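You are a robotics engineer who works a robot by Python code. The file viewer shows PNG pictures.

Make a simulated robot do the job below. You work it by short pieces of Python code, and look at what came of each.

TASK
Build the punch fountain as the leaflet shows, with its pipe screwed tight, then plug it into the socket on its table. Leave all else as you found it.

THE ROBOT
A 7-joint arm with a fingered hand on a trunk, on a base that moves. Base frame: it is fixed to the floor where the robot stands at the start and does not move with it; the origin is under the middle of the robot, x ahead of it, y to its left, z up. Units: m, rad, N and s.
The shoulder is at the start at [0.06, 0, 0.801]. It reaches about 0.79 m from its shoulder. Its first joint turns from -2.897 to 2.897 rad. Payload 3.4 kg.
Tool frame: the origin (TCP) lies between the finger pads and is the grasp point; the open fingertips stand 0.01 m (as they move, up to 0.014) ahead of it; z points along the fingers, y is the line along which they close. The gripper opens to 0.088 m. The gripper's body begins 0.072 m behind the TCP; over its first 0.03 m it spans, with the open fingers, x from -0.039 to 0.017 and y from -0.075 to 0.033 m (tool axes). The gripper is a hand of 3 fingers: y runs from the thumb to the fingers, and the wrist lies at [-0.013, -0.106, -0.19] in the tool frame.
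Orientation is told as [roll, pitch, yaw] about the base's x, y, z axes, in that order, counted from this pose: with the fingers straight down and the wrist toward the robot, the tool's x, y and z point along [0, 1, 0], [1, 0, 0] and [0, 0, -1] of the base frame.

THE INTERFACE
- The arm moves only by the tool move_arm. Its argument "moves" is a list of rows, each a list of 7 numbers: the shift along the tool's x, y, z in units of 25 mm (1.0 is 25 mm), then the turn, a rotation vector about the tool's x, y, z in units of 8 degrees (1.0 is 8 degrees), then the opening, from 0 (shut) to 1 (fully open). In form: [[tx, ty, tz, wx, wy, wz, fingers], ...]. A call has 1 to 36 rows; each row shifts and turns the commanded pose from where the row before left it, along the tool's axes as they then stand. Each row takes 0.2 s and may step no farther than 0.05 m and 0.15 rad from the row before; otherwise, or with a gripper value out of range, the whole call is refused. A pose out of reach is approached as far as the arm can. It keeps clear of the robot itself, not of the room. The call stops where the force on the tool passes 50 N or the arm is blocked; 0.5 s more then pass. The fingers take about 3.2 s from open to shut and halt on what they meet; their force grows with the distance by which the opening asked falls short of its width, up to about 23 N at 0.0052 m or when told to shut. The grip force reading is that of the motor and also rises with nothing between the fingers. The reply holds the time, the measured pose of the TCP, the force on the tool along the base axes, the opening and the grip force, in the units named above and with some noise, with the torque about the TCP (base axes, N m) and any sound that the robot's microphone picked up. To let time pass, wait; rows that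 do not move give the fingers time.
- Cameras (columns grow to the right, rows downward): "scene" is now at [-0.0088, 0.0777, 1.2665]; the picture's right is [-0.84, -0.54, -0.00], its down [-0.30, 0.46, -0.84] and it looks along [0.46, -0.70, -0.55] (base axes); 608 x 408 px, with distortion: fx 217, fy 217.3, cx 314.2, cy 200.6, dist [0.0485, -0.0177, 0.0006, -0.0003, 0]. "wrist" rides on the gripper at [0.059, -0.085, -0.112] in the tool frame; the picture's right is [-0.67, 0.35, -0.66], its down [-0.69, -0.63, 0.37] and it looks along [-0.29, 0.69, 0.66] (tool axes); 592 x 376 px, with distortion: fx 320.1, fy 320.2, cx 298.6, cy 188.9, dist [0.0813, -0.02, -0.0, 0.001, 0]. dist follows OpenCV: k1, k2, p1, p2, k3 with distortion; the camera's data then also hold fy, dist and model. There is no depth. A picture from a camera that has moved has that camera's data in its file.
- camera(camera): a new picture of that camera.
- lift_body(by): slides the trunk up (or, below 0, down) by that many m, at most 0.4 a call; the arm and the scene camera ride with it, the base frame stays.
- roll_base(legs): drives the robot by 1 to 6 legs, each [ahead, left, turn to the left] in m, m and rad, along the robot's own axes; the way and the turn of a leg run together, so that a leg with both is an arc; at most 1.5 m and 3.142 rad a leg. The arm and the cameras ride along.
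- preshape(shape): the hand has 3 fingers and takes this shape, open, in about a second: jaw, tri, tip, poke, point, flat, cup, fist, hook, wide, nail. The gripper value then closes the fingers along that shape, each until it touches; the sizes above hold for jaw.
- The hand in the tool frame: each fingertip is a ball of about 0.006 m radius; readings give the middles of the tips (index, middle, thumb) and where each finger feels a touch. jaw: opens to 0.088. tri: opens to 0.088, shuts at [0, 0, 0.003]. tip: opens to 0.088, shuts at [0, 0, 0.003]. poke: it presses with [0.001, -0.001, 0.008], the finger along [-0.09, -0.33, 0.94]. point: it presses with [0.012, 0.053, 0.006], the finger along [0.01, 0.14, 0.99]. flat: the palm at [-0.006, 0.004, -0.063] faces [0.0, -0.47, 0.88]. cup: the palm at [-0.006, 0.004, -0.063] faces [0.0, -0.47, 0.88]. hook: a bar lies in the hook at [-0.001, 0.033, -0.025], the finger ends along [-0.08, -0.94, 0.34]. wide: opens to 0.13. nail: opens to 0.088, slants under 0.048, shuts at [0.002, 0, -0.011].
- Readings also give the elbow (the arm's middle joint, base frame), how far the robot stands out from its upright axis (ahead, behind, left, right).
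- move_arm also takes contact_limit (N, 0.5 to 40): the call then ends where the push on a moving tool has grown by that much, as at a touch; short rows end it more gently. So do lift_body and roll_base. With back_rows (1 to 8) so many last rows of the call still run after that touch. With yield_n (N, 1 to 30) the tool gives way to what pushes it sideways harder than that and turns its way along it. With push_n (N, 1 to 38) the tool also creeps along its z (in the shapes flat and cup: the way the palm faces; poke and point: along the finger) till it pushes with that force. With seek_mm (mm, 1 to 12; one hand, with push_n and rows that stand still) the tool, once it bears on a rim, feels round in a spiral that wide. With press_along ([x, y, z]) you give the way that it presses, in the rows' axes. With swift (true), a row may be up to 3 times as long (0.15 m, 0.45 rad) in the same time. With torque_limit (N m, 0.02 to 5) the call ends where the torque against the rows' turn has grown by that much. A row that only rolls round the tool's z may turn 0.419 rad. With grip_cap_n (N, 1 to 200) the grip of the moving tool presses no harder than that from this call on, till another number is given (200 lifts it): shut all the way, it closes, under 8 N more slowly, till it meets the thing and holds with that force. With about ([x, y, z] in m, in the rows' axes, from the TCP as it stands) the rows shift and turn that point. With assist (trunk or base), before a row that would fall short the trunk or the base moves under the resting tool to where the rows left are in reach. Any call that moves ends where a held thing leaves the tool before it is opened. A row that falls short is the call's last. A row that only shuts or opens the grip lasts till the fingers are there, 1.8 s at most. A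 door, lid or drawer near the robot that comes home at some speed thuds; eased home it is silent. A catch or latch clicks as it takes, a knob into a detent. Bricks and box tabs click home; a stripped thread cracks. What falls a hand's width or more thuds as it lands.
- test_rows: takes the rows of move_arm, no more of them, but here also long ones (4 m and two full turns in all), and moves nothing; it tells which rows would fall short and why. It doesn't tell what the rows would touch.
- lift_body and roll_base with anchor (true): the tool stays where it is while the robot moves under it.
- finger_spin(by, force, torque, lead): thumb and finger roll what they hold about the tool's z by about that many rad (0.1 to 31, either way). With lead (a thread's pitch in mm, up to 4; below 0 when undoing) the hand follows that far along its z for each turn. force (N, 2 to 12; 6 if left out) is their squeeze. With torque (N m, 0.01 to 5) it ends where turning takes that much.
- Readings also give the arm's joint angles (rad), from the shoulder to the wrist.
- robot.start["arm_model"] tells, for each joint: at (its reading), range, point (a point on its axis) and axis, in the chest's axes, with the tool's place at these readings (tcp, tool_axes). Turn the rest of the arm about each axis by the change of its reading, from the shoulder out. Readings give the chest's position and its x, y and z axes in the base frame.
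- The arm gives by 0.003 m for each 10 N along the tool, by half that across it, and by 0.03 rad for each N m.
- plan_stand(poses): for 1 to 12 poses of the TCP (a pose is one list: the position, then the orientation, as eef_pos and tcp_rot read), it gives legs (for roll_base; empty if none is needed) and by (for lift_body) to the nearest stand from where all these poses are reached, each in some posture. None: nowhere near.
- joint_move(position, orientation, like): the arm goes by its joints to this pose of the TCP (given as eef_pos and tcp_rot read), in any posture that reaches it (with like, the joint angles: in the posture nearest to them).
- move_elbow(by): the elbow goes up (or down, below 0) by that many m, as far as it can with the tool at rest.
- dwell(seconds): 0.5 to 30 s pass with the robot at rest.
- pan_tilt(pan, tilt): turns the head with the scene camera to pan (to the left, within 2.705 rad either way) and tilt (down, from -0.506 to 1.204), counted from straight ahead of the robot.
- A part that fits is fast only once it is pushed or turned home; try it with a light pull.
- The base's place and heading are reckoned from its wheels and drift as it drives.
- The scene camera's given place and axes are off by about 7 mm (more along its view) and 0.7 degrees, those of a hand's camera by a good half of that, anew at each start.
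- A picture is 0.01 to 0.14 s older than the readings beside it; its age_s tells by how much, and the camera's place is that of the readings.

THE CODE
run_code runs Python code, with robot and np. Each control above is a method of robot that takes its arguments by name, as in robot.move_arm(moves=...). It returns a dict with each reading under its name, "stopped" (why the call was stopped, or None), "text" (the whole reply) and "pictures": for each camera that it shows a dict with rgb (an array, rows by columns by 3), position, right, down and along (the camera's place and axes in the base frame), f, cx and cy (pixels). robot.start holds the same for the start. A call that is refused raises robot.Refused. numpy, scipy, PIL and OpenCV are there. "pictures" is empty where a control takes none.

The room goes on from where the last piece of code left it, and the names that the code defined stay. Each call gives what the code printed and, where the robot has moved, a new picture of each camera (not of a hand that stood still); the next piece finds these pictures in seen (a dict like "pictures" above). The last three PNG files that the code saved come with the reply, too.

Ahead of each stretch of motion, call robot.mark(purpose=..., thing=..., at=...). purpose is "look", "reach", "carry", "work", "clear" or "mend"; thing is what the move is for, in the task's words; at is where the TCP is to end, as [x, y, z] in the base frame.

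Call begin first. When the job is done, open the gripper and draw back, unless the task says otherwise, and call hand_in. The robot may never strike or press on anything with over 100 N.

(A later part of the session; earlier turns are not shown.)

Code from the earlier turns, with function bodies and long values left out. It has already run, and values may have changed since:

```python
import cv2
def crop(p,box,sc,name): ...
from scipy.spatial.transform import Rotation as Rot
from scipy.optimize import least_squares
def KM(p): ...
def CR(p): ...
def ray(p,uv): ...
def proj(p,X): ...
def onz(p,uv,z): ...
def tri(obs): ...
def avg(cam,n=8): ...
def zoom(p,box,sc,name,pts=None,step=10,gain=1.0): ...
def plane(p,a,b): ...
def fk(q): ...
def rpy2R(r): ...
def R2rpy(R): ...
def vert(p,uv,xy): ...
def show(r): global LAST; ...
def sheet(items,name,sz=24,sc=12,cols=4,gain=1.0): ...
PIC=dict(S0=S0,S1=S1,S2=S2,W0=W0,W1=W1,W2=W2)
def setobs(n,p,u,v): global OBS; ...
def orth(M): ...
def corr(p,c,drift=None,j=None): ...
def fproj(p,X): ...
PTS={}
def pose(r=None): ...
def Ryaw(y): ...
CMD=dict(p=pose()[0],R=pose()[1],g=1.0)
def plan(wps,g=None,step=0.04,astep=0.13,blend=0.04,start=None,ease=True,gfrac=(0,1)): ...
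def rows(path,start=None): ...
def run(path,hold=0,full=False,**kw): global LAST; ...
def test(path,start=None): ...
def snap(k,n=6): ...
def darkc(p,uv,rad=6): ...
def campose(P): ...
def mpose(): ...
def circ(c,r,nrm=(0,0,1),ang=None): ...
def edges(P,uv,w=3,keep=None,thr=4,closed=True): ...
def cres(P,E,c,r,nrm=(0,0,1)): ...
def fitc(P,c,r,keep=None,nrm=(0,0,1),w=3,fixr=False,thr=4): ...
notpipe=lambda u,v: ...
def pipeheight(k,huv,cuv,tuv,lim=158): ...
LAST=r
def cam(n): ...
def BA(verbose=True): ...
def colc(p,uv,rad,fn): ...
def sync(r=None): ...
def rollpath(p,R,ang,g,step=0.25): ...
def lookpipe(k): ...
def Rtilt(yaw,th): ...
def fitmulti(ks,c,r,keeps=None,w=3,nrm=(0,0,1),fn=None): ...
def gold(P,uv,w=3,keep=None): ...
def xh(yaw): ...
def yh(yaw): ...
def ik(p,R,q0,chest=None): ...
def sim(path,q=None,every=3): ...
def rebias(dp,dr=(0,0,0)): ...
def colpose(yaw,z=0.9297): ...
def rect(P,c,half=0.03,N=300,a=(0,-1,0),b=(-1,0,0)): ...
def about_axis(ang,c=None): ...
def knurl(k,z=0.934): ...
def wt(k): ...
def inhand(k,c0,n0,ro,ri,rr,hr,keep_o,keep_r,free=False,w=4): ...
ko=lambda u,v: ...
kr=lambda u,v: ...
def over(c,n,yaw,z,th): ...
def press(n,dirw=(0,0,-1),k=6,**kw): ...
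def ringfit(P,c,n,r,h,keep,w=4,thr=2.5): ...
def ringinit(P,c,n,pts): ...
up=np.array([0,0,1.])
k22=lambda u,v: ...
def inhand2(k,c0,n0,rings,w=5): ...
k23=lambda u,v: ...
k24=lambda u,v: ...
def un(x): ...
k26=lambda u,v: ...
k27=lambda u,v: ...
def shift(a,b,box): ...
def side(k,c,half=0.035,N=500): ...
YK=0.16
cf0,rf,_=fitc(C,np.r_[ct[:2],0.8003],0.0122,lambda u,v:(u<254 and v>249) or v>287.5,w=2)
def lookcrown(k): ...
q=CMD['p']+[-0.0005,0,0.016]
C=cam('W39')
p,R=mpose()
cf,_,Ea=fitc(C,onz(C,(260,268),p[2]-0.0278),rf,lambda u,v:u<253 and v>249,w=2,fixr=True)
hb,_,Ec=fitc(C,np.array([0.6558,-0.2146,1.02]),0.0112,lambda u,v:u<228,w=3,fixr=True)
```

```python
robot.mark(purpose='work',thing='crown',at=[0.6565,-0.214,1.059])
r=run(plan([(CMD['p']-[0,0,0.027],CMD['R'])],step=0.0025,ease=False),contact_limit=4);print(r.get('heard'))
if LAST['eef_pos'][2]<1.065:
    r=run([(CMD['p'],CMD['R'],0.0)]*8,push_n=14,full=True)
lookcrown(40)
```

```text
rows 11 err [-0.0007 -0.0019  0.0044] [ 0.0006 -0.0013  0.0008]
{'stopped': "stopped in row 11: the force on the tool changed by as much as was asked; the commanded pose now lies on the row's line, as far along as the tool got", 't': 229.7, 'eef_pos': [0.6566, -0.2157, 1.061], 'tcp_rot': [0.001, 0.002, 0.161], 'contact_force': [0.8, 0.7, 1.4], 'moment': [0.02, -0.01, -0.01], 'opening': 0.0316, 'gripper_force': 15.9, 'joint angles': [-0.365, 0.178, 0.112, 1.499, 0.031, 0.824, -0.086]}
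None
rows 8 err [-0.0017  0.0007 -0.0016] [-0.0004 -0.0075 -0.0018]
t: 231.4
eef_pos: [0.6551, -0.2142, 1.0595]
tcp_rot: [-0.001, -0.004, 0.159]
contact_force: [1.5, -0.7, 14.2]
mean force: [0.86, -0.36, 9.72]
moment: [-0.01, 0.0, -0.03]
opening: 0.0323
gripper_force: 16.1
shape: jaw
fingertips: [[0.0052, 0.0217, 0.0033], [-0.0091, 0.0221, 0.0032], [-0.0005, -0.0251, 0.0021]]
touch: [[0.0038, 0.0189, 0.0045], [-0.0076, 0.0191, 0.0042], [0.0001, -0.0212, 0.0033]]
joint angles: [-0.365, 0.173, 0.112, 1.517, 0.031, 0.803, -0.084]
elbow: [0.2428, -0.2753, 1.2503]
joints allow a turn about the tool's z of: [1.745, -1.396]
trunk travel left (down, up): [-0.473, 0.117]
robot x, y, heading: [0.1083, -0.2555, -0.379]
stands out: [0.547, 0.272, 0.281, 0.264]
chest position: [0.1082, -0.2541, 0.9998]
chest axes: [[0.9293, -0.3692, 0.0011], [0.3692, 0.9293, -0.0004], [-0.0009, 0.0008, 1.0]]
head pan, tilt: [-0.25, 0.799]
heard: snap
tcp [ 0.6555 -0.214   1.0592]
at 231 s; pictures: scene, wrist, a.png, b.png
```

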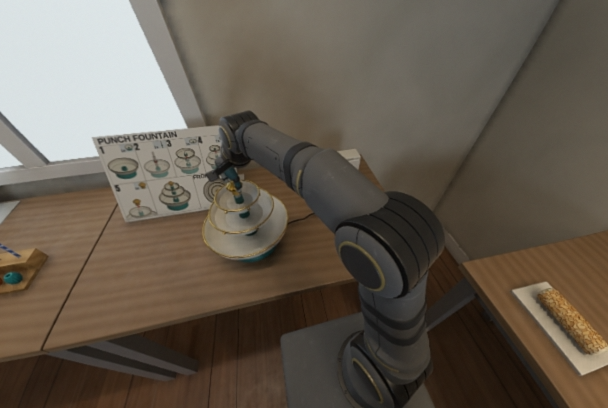

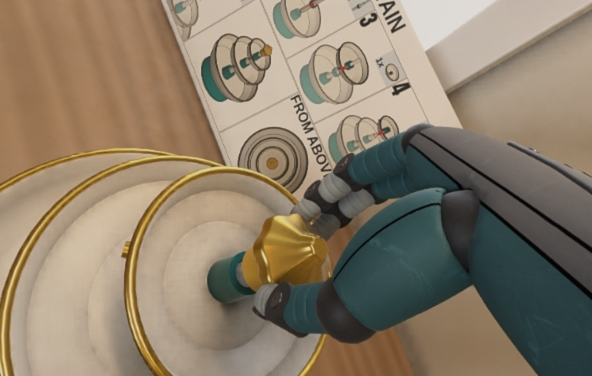

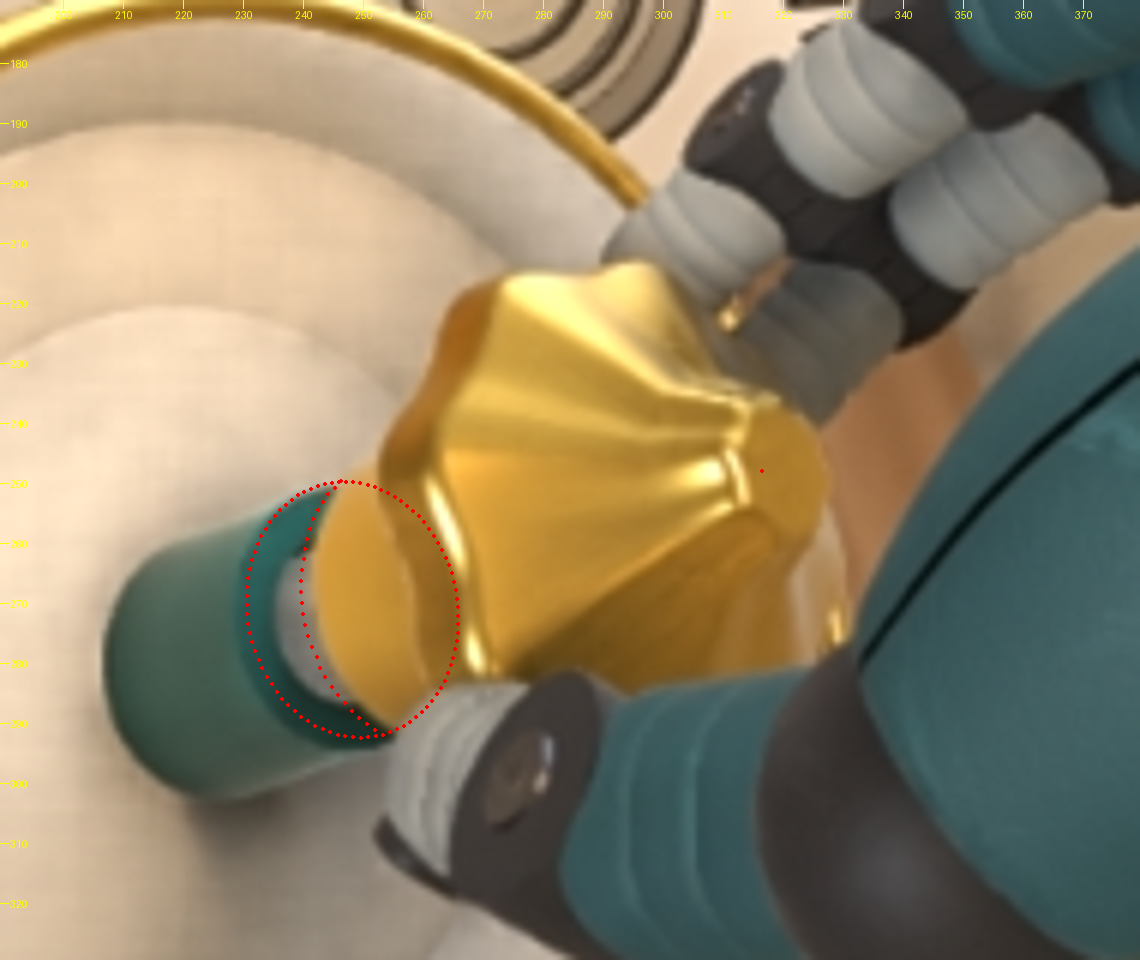

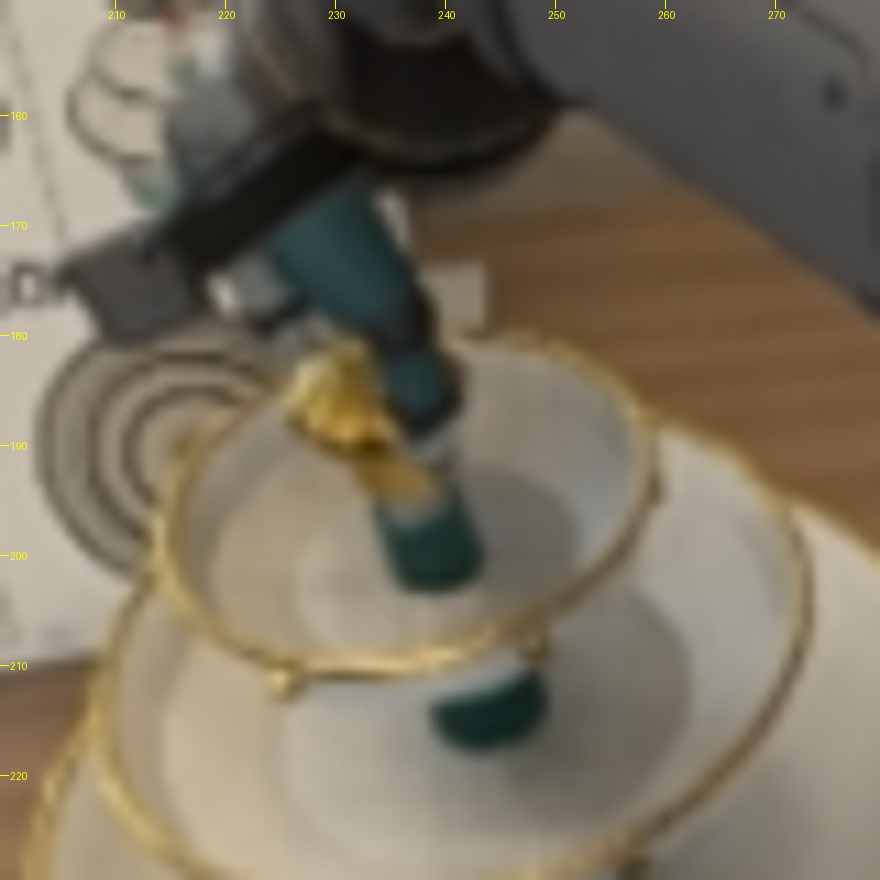

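```python
robot.mark(purpose='clear',thing='crown',at=(CMD['p']+[0,0,0.004]).tolist())
path=plan([(CMD['p']+[0,0,0.004],CMD['R'])],step=0.0014,ease=False)
r=run(path+[path[-1][:2]+(0.66,)],full=True);sync()
lookcrown(41)
```

```text
rows 4 err [ 0.0001  0.0011 -0.0076] [0.0006 0.007  0.0015]
t: 233.4
eef_pos: [0.6554, -0.213, 1.0558]
tcp_rot: [0.001, 0.002, 0.161]
contact_force: [0.2, -0.5, 0.3]
moment: [0.01, -0.02, 0.01]
opening: 0.0575
gripper_force: 0.0
shape: jaw
fingertips: [[0.0049, 0.0349, 0.0035], [-0.0093, 0.0344, 0.0025], [-0.0004, -0.0363, 0.0017]]
joint angles: [-0.365, 0.175, 0.113, 1.518, 0.031, 0.808, -0.086]
elbow: [0.2469, -0.277, 1.2519]
joints allow a turn about the tool's z of: [1.745, -1.396]
trunk travel left (down, up): [-0.473, 0.117]
robot x, y, heading: [0.1083, -0.2555, -0.379]
stands out: [0.553, 0.272, 0.281, 0.264]
chest position: [0.1092, -0.2548, 1.0]
chest axes: [[0.9293, -0.3692, 0.0003], [0.3692, 0.9293, -0.0008], [0.0, 0.0009, 1.0]]
head pan, tilt: [-0.25, 0.799]
tcp [ 0.6561 -0.2145  1.0545]
at 233 s; pictures: scene, wrist, a.png, b.png
```

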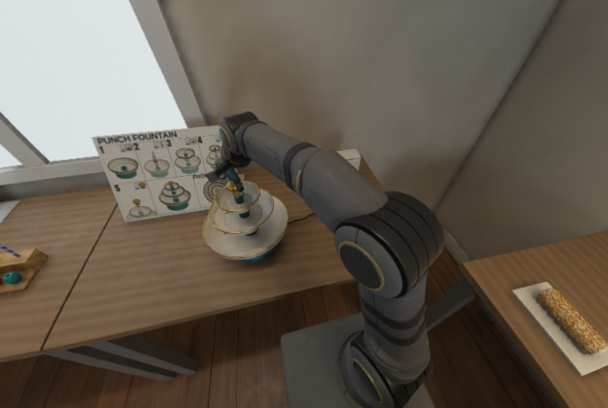

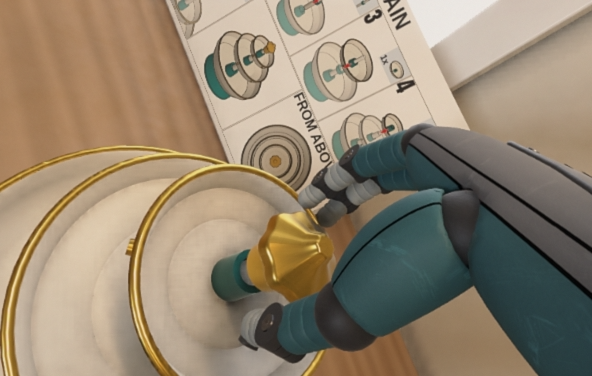

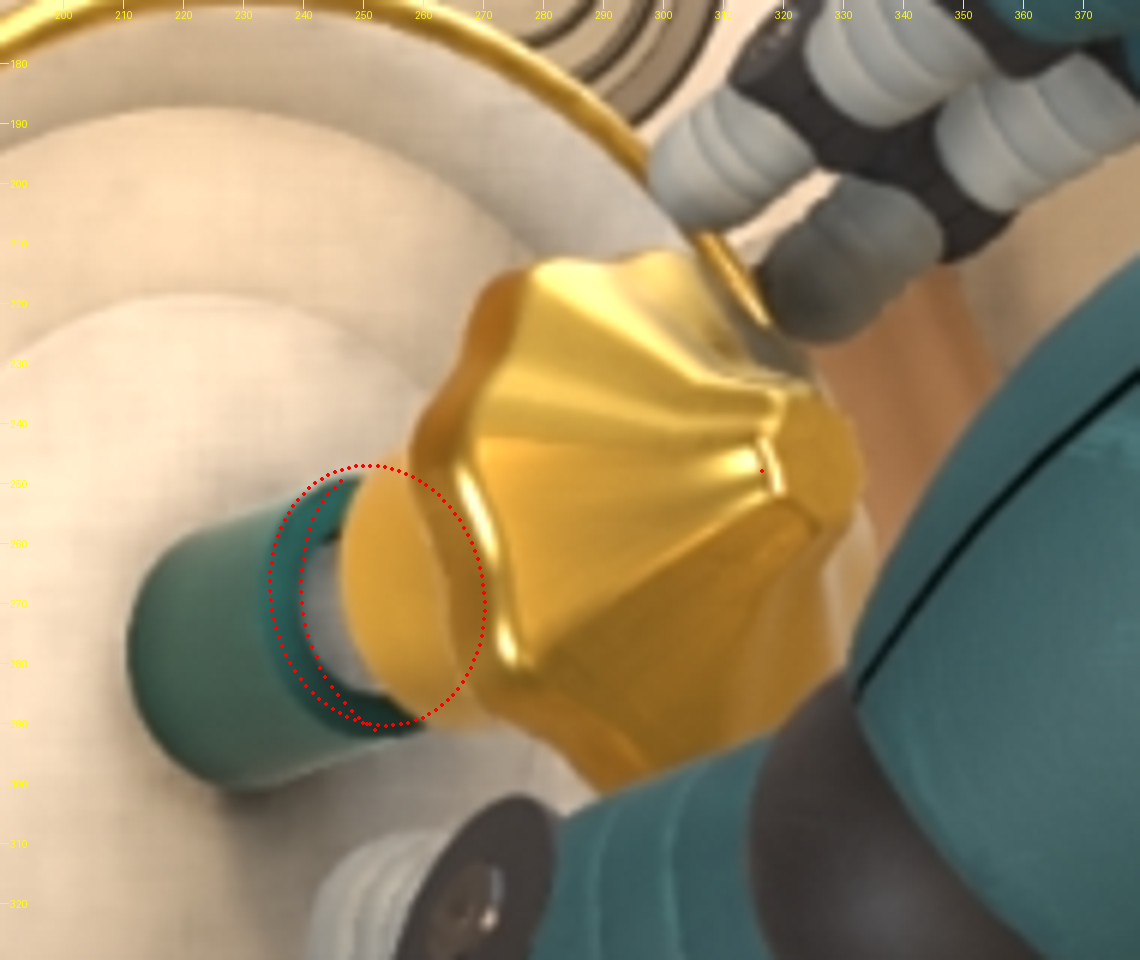

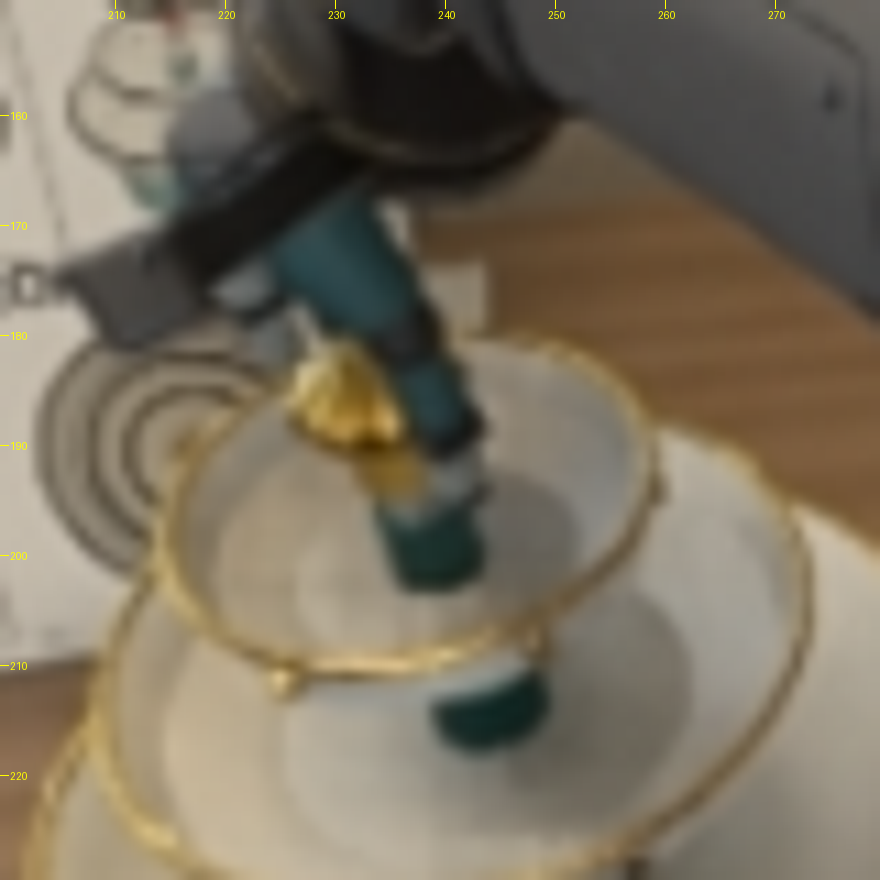

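```python
T4=np.radians(46)
gq=np.array([0.655,-0.215,1.0148])-0.0015*xh(YK)+0.0008*yh(YK)
robot.mark(purpose='reach',thing='small bowl',at=gq.tolist())
path=plan([(gq+[0,0,0.022]-0.006*xh(YK),Rtilt(YK,0.55)),(gq,Rtilt(YK,T4))],g=0.5,step=0.012,gfrac=(0.5,1))
r=run(path,full=True)
snap(42);p,R=mpose();print(p-CMD['p'])
RS6=[(0.0112,0,lambda u,v:v>250 and v<275,4),(0.0512,-0.0114,lambda u,v:u<245,5),(0.0353,-0.0218,lambda u,v:u<245 or v>345,5),(0.012,-0.0218,lambda u,v:v>270 and v<290,3)]
c0=R.T@(np.array([0.655,-0.2146,1.02])-p);n0=R.T@up
ca,na,E=inhand2('W42',c0,n0,RS6);print(c0,n0,'lat',ca@(R.T@xh(YK)),'up',ca@n0)
zoom(PIC['W42'],(130,100,450,376),3.7,'a.png',pts=E)
```

```text
rows 9 err [0.0007 0.0007 0.0014] [-0.0022  0.0017  0.006 ]
t: 235.8
eef_pos: [0.6567, -0.2157, 1.0162]
tcp_rot: [0.801, 0.002, 0.166]
contact_force: [1.0, -0.2, 0.8]
moment: [0.01, 0.01, 0.04]
opening: 0.0439
gripper_force: 0.0
shape: jaw
fingertips: [[0.0052, 0.0275, 0.0031], [-0.0095, 0.0285, 0.0026], [0.0006, -0.0277, 0.0022]]
joint angles: [0.038, 0.375, 0.22, 1.611, 1.03, 0.972, -0.648]
elbow: [0.2837, -0.3258, 1.2306]
joints allow a turn about the tool's z of: [1.92, -1.571]
trunk travel left (down, up): [-0.473, 0.117]
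robot x, y, heading: [0.1083, -0.2555, -0.379]
stands out: [0.561, 0.272, 0.281, 0.264]
chest position: [0.1093, -0.255, 1.0]
chest axes: [[0.9293, -0.3692, 0.0002], [0.3692, 0.9293, -0.0007], [0.0001, 0.0007, 1.0]]
head pan, tilt: [-0.25, 0.799]
[ 0.0006  0.0003 -0.0002]
W42 in hand [ 0.0069 -0.002  -0.0043] [ 0.7691 -0.0016 -0.6391] med 0.41 [18, 30, 21, 21]
[ 0.005  -0.0014 -0.0025] [ 0.7179 -0.0018 -0.6961] lat 0.0016833532929274033 up 0.00798351296290683
at 236 s; pictures: scene, wrist, a.png
```

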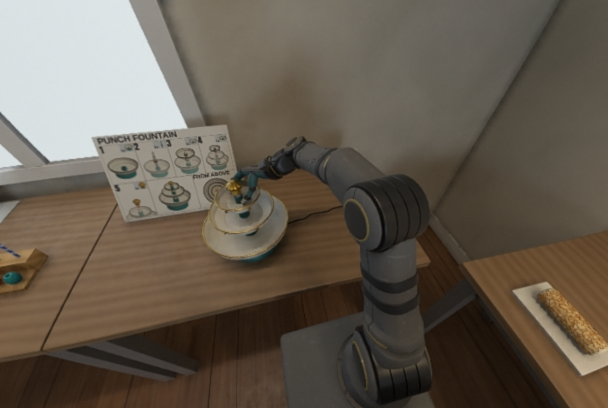

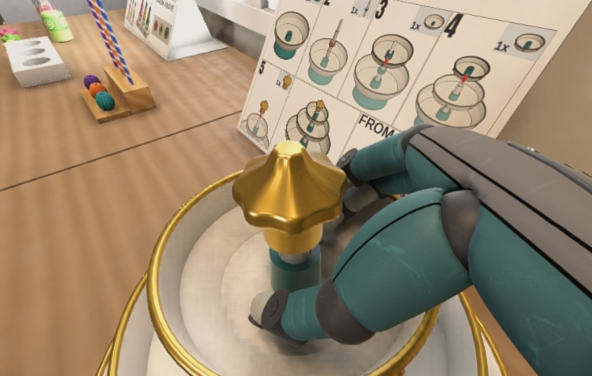

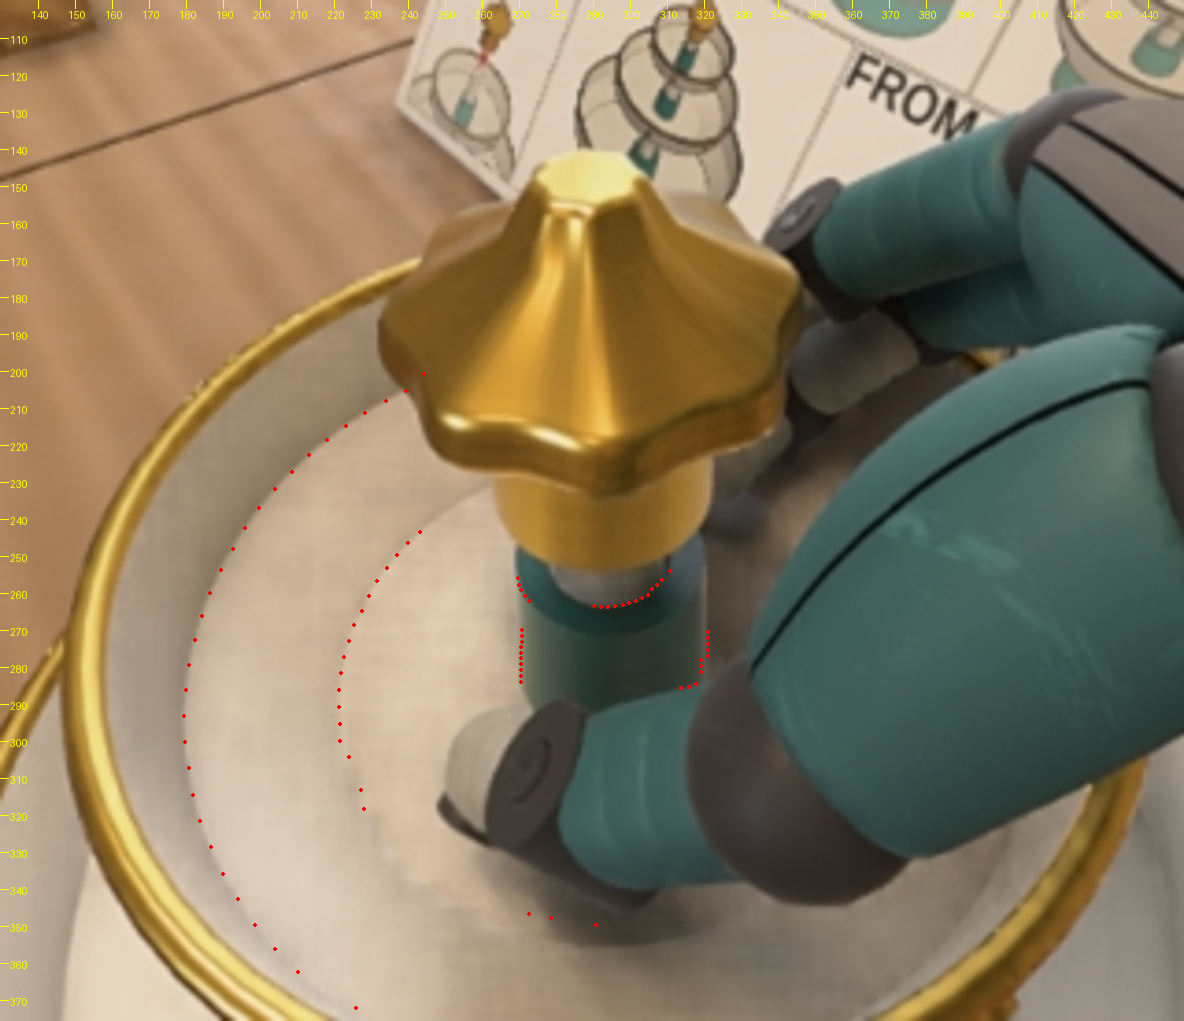

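```python
q=CMD['p']+[-0.0007,0,-0.002]
r=run([(q,CMD['R'],0.4),(q,CMD['R'],0.0)],grip_cap_n=15);print(r.get('touch'),r.get('heard'))
robot.mark(purpose='work',thing='small bowl',at=q.tolist())
PRE=dict(CMD)
r=press(18,k=10)
snap(43)
zoom(PIC['W43'],(130,100,450,376),3.7,'a.png',pts=E)
```

```text
rows 2 err [-0.001   0.0009  0.0007] [-0.0036 -0.0016  0.006 ]
{'stopped': None, 't': 237.9, 'eef_pos': [0.6543, -0.2155, 1.0135], 'tcp_rot': [0.799, -0.001, 0.166], 'contact_force': [-0.5, -1.3, 0.2], 'moment': [-0.01, 0.02, 0.02], 'opening': 0.0177, 'gripper_force': 11.1, 'joint angles': [0.04, 0.374, 0.22, 1.62, 1.033, 0.97, -0.654]}
[[0.0048, 0.0099, 0.0027], [-0.009, 0.0111, 0.0037], [-0.001, -0.0118, 0.0028]] None
rows 10 err [ 0.0003  0.0001 -0.0025] [ 0.0003 -0.0131  0.005 ]
t: 240.2
eef_pos: [0.6556, -0.2163, 1.0103]
tcp_rot: [0.801, -0.013, 0.165]
contact_force: [2.2, 2.4, 17.2]
mean force: [1.23, 1.21, 14.53]
moment: [0.02, -0.14, 0.04]
opening: 0.0188
gripper_force: 15.0
shape: jaw
fingertips: [[0.0039, 0.0133, 0.0027], [-0.0097, 0.0142, 0.0018], [0.0017, -0.0155, 0.0015]]
touch: [[0.0039, 0.01, 0.0016], [-0.0107, 0.0108, 0.0047], [0.0009, -0.012, 0.0009]]
joint angles: [0.045, 0.38, 0.225, 1.63, 1.052, 0.958, -0.684]
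elbow: [0.2866, -0.3255, 1.2266]
joints allow a turn about the tool's z of: [1.92, -1.571]
trunk travel left (down, up): [-0.473, 0.117]
robot x, y, heading: [0.1083, -0.2555, -0.379]
stands out: [0.558, 0.272, 0.281, 0.264]
chest position: [0.1073, -0.2537, 1.0]
chest axes: [[0.9293, -0.3692, 0.0013], [0.3692, 0.9293, -0.0004], [-0.0011, 0.0008, 1.0]]
head pan, tilt: [-0.25, 0.799]
at 240 s; pictures: scene, wrist, a.png
```

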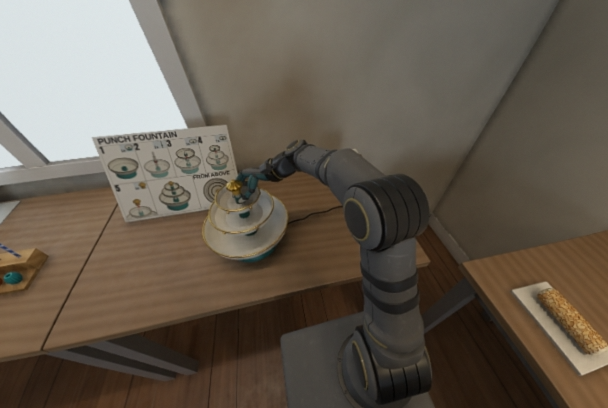

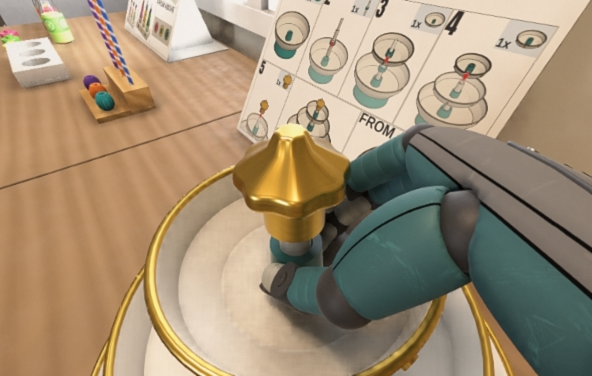

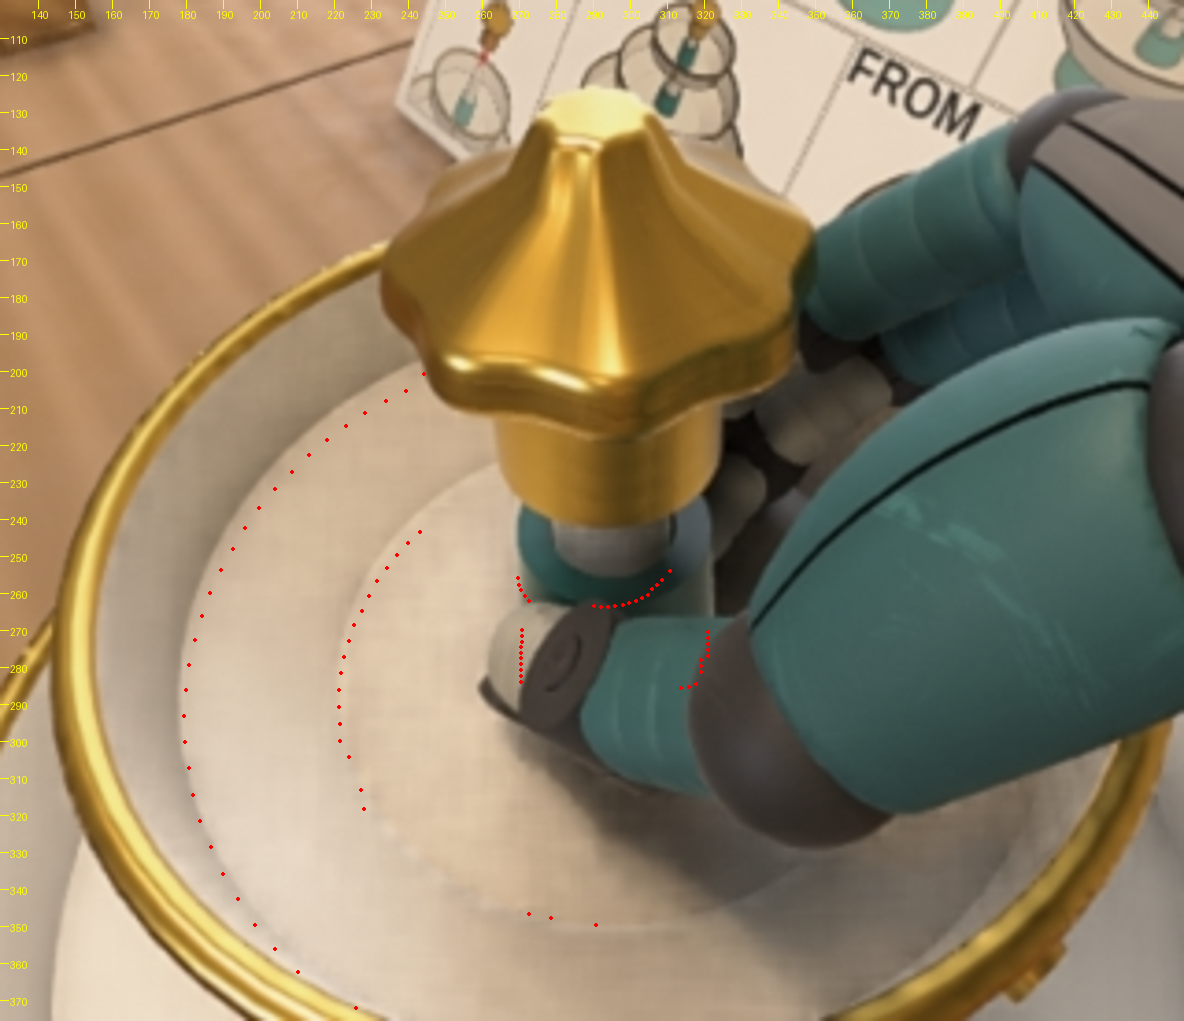

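```python
robot.mark(purpose='clear',thing='small bowl',at=(CMD['p']+[0,0,0.004]).tolist())
r=run(plan([(CMD['p']+[0,0,0.009],CMD['R'])],step=0.003,ease=False),full=True)
```

```text
rows 3 err [ 0.001  -0.0006 -0.0089] [-0.0032  0.0101  0.0012]
t: 241.3
eef_pos: [0.6568, -0.2165, 1.01]
tcp_rot: [0.8, -0.002, 0.166]
contact_force: [0.2, 1.5, 0.8]
moment: [-0.03, 0.01, -0.03]
opening: 0.0184
gripper_force: 15.0
shape: jaw
fingertips: [[0.0057, 0.0124, 0.0032], [-0.0098, 0.0151, 0.003], [0.0009, -0.0151, 0.0015]]
touch: [[0.0045, 0.01, 0.0014], [-0.0074, 0.0106, 0.0029], [0.0007, -0.0118, 0.0007]]
joint angles: [0.042, 0.377, 0.223, 1.621, 1.035, 0.967, -0.661]
elbow: [0.2829, -0.3234, 1.2299]
joints allow a turn about the tool's z of: [1.92, -1.571]
trunk travel left (down, up): [-0.473, 0.117]
robot x, y, heading: [0.1083, -0.2555, -0.379]
stands out: [0.559, 0.272, 0.281, 0.264]
chest position: [0.1083, -0.2548, 1.0005]
chest axes: [[0.9293, -0.3692, 0.0003], [0.3692, 0.9293, -0.0008], [0.0001, 0.0008, 1.0]]
head pan, tilt: [-0.25, 0.799]
at 241 s; pictures: scene, wrist
```

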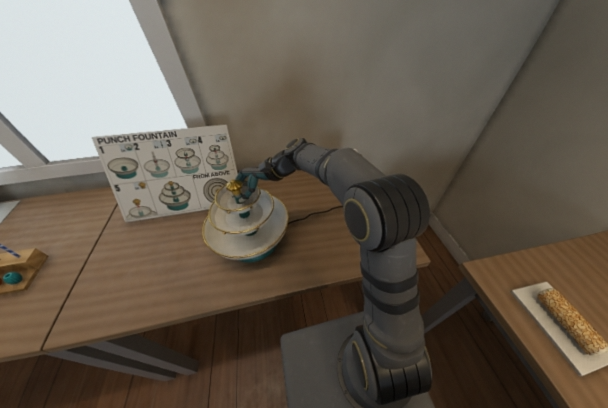

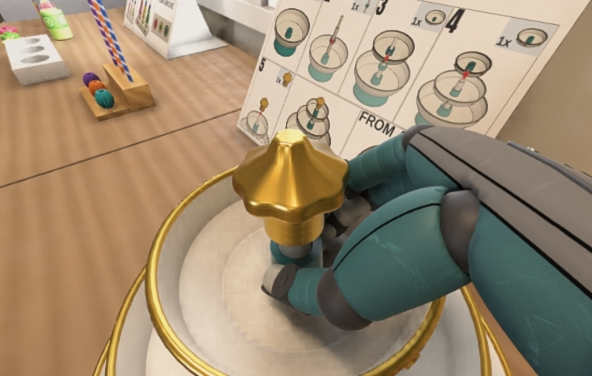

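```python
sync()
zoom(PIC['W33'],(75,35,235,175),7.5,'a.png',gain=1.2)
zoom(PIC['W32'],(100,85,225,185),9,'b.png',gain=1.0)
```

```text
at 241 s; pictures: a.png, b.png
```

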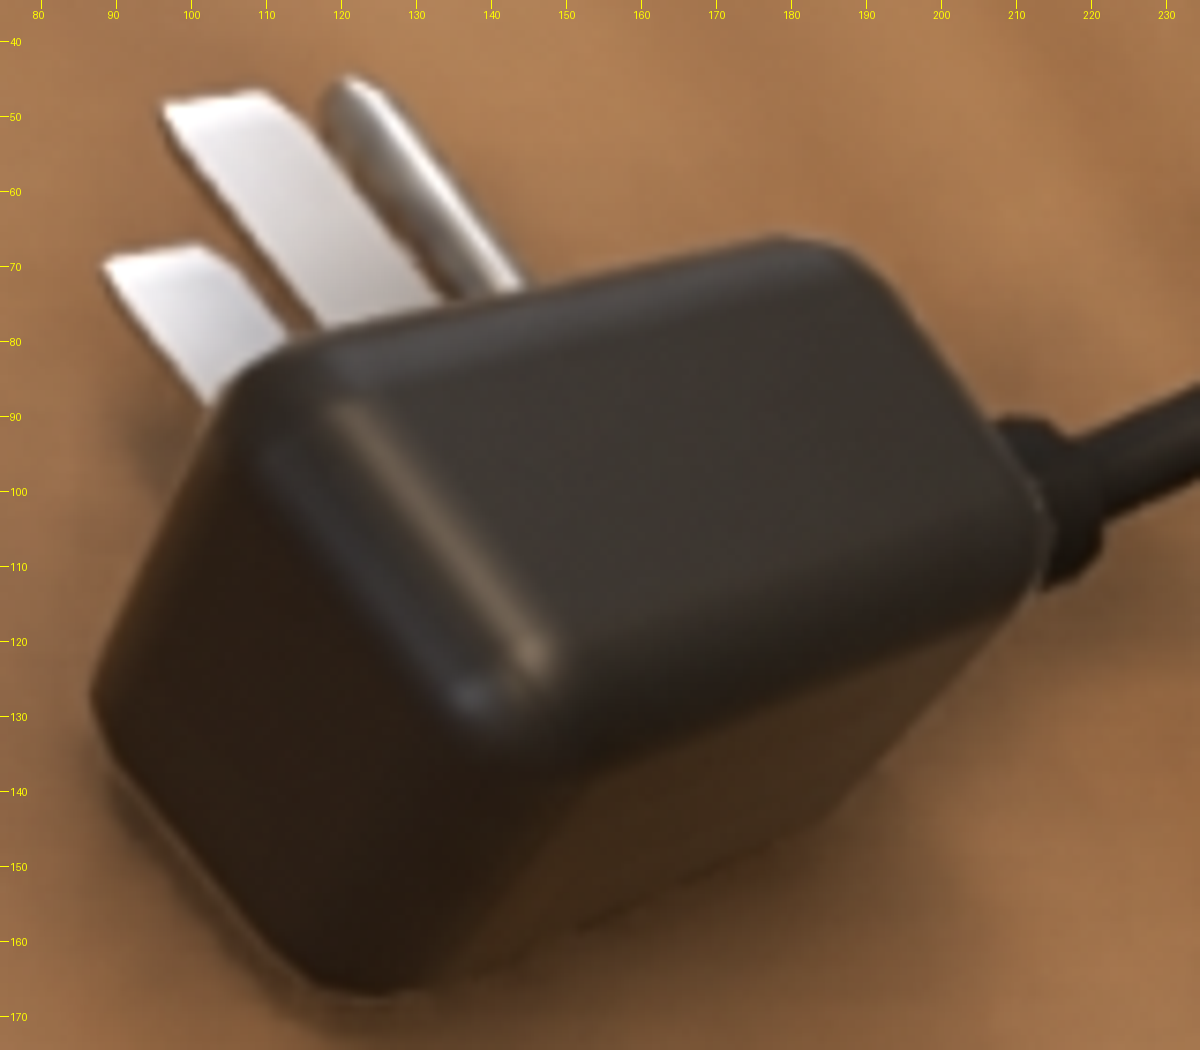

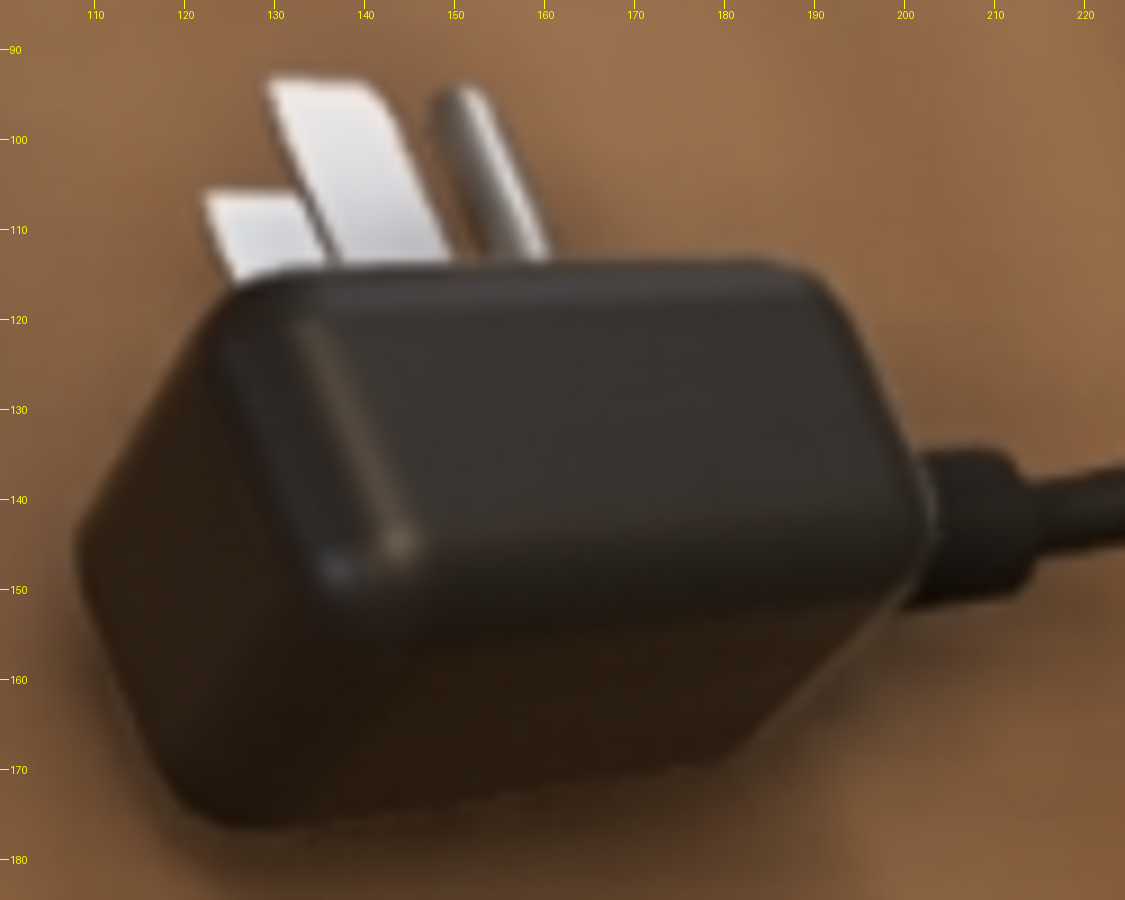

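```python
def px(box,sc,pts): return [((x/sc)-.5+box[0],(y/sc)-.5+box[1]) for x,y in pts]
def raymin(P,uvs,o,Rm,cen,half,rad):
    out=[]
    x=cv2.undistortPointsIter(np.array(uvs,float)[:,None],KM(P),np.array(P['dist'],float),None,None,(3,30,1e-9))[:,0]
    D=np.c_[x,np.ones(len(x))]@CR(P).T;D/=np.linalg.norm(D,axis=1)[:,None];D=D@Rm;O=(P['position']-o)@Rm-cen
    t0=-D@O;lo=t0-0.05;hi=t0+0.05
    def sd(t):
        q=np.abs(O+D*t[:,None])-(np.array(half)-rad);return np.linalg.norm(np.maximum(q,0),axis=1)+np.minimum(q.max(1),0)-rad
    for _ in range(32):
        a=lo+0.382*(hi-lo);b=lo+0.618*(hi-lo);m=sd(a)<sd(b);hi=np.where(m,b,hi);lo=np.where(m,lo,a)
    return sd((lo+hi)/2)*P['f']/t0
# plug frame: x cord, y pins, z side (up while lying); origin body centre
def parts(m):
    L,T,Wd,rad,bx,bl,gl,bw=m
    return dict(body=([0,0,0],[L/2,T/2,Wd/2],rad),bU=([bx,T/2+bl/2,0.00635],[bw/2,bl/2,0.00076],0.0005),bD=([bx,T/2+bl/2,-0.00635],[bw/2,bl/2,0.00076],0.0005),g=([bx+0.0119,T/2+gl/2-0.002,0],[0.0024,gl/2+0.002,0.0024],0.0024))
SIL={}
SIL['W33']={k:px((75,35),7.5,v) for k,v in dict(body=[(560,281),(700,250),(780,235),(860,258),(930,335),(980,405),(1010,625),(920,720),(840,805),(700,880),(580,932),(375,996),(300,972),(200,868),(120,775),(90,695),(130,585),(180,470),(240,370),(380,318)],bU=[(210,96),(250,90),(330,156),(400,248),(205,170),(290,285)],bD=[(150,251),(190,246),(255,295),(135,315),(180,375)],g=[(345,76),(430,155),(500,250),(325,125)]).items()}
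SIL['W32']={k:px((100,85),9,v) for k,v in dict(body=[(400,265),(600,262),(760,258),(825,278),(870,355),(905,430),(860,636),(780,715),(600,783),(400,812),(250,830),(175,795),(115,672),(74,550),(120,450),(190,340)],bU=[(300,78),(350,80),(410,160),(440,230),(295,165),(325,240)],bD=[(230,190),(280,191),(217,240)],g=[(462,86),(510,155),(540,230),(432,125),(455,190)]).items()}
SIL['W2']={k:px((70,110),9,v) for k,v in dict(body=[(310,250),(365,225),(420,255),(400,380),(330,425),(240,514),(175,475),(132,420),(155,370)],bU=[(135,225)],bD=[(110,265),(130,305)],g=[(175,183),(230,222)]).items()}
setobs('ctop','W33',318.5,245.5);BA(verbose=['ctop'])
def plugres(P,S,o,Rm,m): 
    pt=parts(m);return np.concatenate([raymin(P,v,o,Rm,*pt[k]) for k,v in S.items() if len(v)])
CS={k:cam(k) for k in SIL}
def f(x): return np.r_[np.concatenate([plugres(CS[k],SIL[k],x[:3],Rot.from_euler('xyz',x[3:6]).as_matrix(),x[6:]) for k in SIL]),x[3:5]*30]
so=least_squares(f,[0.48,-0.575,0.814,0,0,-0.4,0.044,0.022,0.028,0.004,-0.01,0.016,0.02,0.0064],x_scale=1e-3,diff_step=1e-4,loss='soft_l1')
PO=so.x[:3];PR=Rot.from_euler('xyz',so.x[3:6]).as_matrix();PM=so.x[6:];print(so.x,np.abs(so.fun).round(1))
# socket face direction
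def lin(k,a,b): 
    o,d1=ray(cam(k),a);_,d2=ray(cam(k),b);n=np.cross(d1,d2);h=np.cross(n,[0,0,1]);h/=np.linalg.norm(h)*np.sign(h[1]);return np.arctan2(h[1],h[0])-np.pi/2
print('face heading',lin('W3',*px((25,90),6,[(200,535),(740,793)])),lin('W3',*px((25,90),6,[(420,105),(1070,495)])),lin('W3',*px((25,90),6,[(270,428),(820,712)])),lin('W3',*px((0,0),2,[(290,80),(480,226)])))
print(PTS['gnd'],PTS['sL'],PTS['sR'],PTS['plBR'])
```

```text
ctop [ 0.4425 -0.6385  0.8411] [0.001  0.0009 0.0015]
{'S': array([-0.0113, -0.0031,  0.003 ,  0.002 , -0.0022, -0.0006]), 'W': array([ 0.0025,  0.0014, -0.0007, -0.0029, -0.0005,  0.0028]), 'D': array([ 0.0017, -0.0036,  0.0002])} [0.0024 0.0028 0.0019 0.0024 0.002  0.0015 0.0019 0.0016 0.0013 0.0005 0.0006 0.0009 0.0014 0.0018 0.0024]
rms 0.46503324416703723 [] tool/known [ 1.9  0.7 -0.4 -0.7  0.7  1.1 -1.6  0.4  0.2 -0.3]
W10 [-0.5  0.1 -0.2 -0.  -1.4 -0.1]; W16 [ 0.4 -0.2  0.2  0.5  0.4 -0.7]; W2 [-0.   0.  -0.5 -0.2 -0.1 -0. ]; W22 [ 0.  -0.3 -0.   0.8  0.1  0.3]; W3 [-0.   0.7  0.2 -0.8  0.2  0. ]; W32 [-0.1 -0.3  0.4  0.   0.5  0.1]; W33 [-0.   0.  -0.  -0.1 -0.  -0. ]; W4 [ 0.1 -0.   0.1  0.1 -0.1 -0.1]; W6 [ 0.5 -0.2 -0.   0.   0.7  0.1]; W7 [ 0.2  0.4  0.1 -0.2  0.2 -0.2]; W8 [ 0.   0.4  0.  -0.5  0.  -0.2]; W9 [-0.8 -0.3 -0.1  0.4 -1.1  0.4]; 
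[ 0.4665 -0.557   0.8171 -0.0133  0.0214 -0.4347  0.0357  0.0209  0.0332 -0.0041 -0.0039  0.2228  0.0224  0.0063] [0.2 0.6 0.7 0.7 0.4 0.4 0.4 0.1 0.1 0.8 0.9 1.  0.7 0.3 0.7 0.4 0.3 0.5 0.2 0.2 1.2 1.2 0.2 0.3 0.5 0.3 1.2 1.2 0.2 0.4 0.2 0.8 1.  1.  0.5 0.7 0.4 0.1 0.7
 0.  0.2 0.  0.  0.1 0.1 0.3 0.4 0.3 0.2 0.  0.1 0.9 1.  0.1 0.1 0.2 0.3 0.9 0.9 0.1 0.3 0.9 1.1 0.7 0.3 0.1 0.4 0.1 2.1 2.6 0.5 0.1 0.5 0.3 0.4 0.4 0.  0.2
 0.2 0.4 0.6]
face heading -0.40530800989597116 -0.3936384711317087 -0.4106596908659119 -0.40484871999912464
[ 0.6631 -0.6539  0.8925] [ 0.6657 -0.6481  0.9044] [ 0.6607 -0.6597  0.9043] [ 0.6475 -0.6906  0.8619]
at 241 s; pictures: none, as the robot has not moved
```

```python
m0=np.array([0.042,0.023,0.032,0.004,-0.006,0.016,0.02,0.0064])
def f(x): return np.r_[np.concatenate([plugres(corr(CS[k],np.zeros(6),None,np.r_[0,0,0,x[14+3*i:17+3*i]]),SIL[k],x[:3],Rot.from_euler('xyz',x[3:6]).as_matrix(),x[6:14]) for i,k in enumerate(SIL)])*2,x[3:5]*100,(x[6:14]-m0)/0.005,x[14:]/0.0008,(x[2]-x[8]/2-0.8)/0.001]
x0=np.r_[0.467,-0.557,0.816,0,0,-0.43,m0,np.zeros(9)]
so=least_squares(lambda d:f(x0+d*1e-3),np.zeros(len(x0)),diff_step=None,jac=lambda d:np.array([(f(x0+d*1e-3+e*2e-5)-f(x0+d*1e-3-e*2e-5))/0.04 for e in np.eye(len(x0))]).T,max_nfev=30)
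x=x0+so.x*1e-3
PO=x[:3];PR=Rot.from_euler('xyz',x[3:6]).as_matrix();PM=x[6:14];print(x,np.abs(so.fun).round(1))
def plugpts(o,Rm,m=None):
    out=[]
    for k,(c,h,r_) in parts(PM if m is None else m).items():
        h=np.array(h)-0.3*r_
        for ax in range(3):
            for s1 in(-1,1):
                for s2 in(-1,1):
                    for t in np.linspace(-1,1,max(2,int(h[ax]/0.001))):
                        v=np.roll([t,s1,s2],ax);out.append(np.array(c)+v*h)
    return o+np.array(out)@Rm.T
zoom(PIC['W33'],(75,35,235,175),6,'a.png',gain=1.2,pts=fproj(CS['W33'],plugpts(PO,PR)))
zoom(PIC['W2'],(70,115,140,180),12,'b.png',gain=1.2,pts=fproj(CS['W2'],plugpts(PO,PR)))
```

```text
[ 0.4666 -0.5565  0.8177 -0.0024  0.0138 -0.413   0.0402  0.0242  0.0359  0.0066 -0.0039  0.016   0.0199  0.0062  0.0004  0.0003 -0.0004 -0.      0.0005
  0.0003 -0.0004 -0.0008  0.0003] [0.1 0.5 0.5 0.1 0.1 0.  0.1 0.2 0.1 1.7 1.2 0.5 0.5 0.1 0.6 0.2 0.3 1.  0.1 0.  0.2 0.1 0.6 0.5 1.3 0.5 0.1 0.4 0.7 1.  0.5 1.  2.5 2.9 1.1 0.5 0.6 0.2 0.9
 0.3 0.  0.1 0.4 0.5 0.4 0.3 0.1 0.4 0.2 0.3 0.1 0.2 0.1 0.6 0.5 0.3 0.7 0.4 0.2 0.4 0.1 1.7 2.2 1.5 0.8 2.6 1.3 0.2 4.1 5.1 0.7 0.5 1.9 2.5 0.9 0.9 0.1 1.
 0.2 0.2 1.4 0.4 0.2 0.8 0.5 0.4 0.  0.  0.  0.5 0.4 0.5 0.  0.6 0.4 0.5 1.  0.4 0.3]
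at 241 s; pictures: a.png, b.png
```

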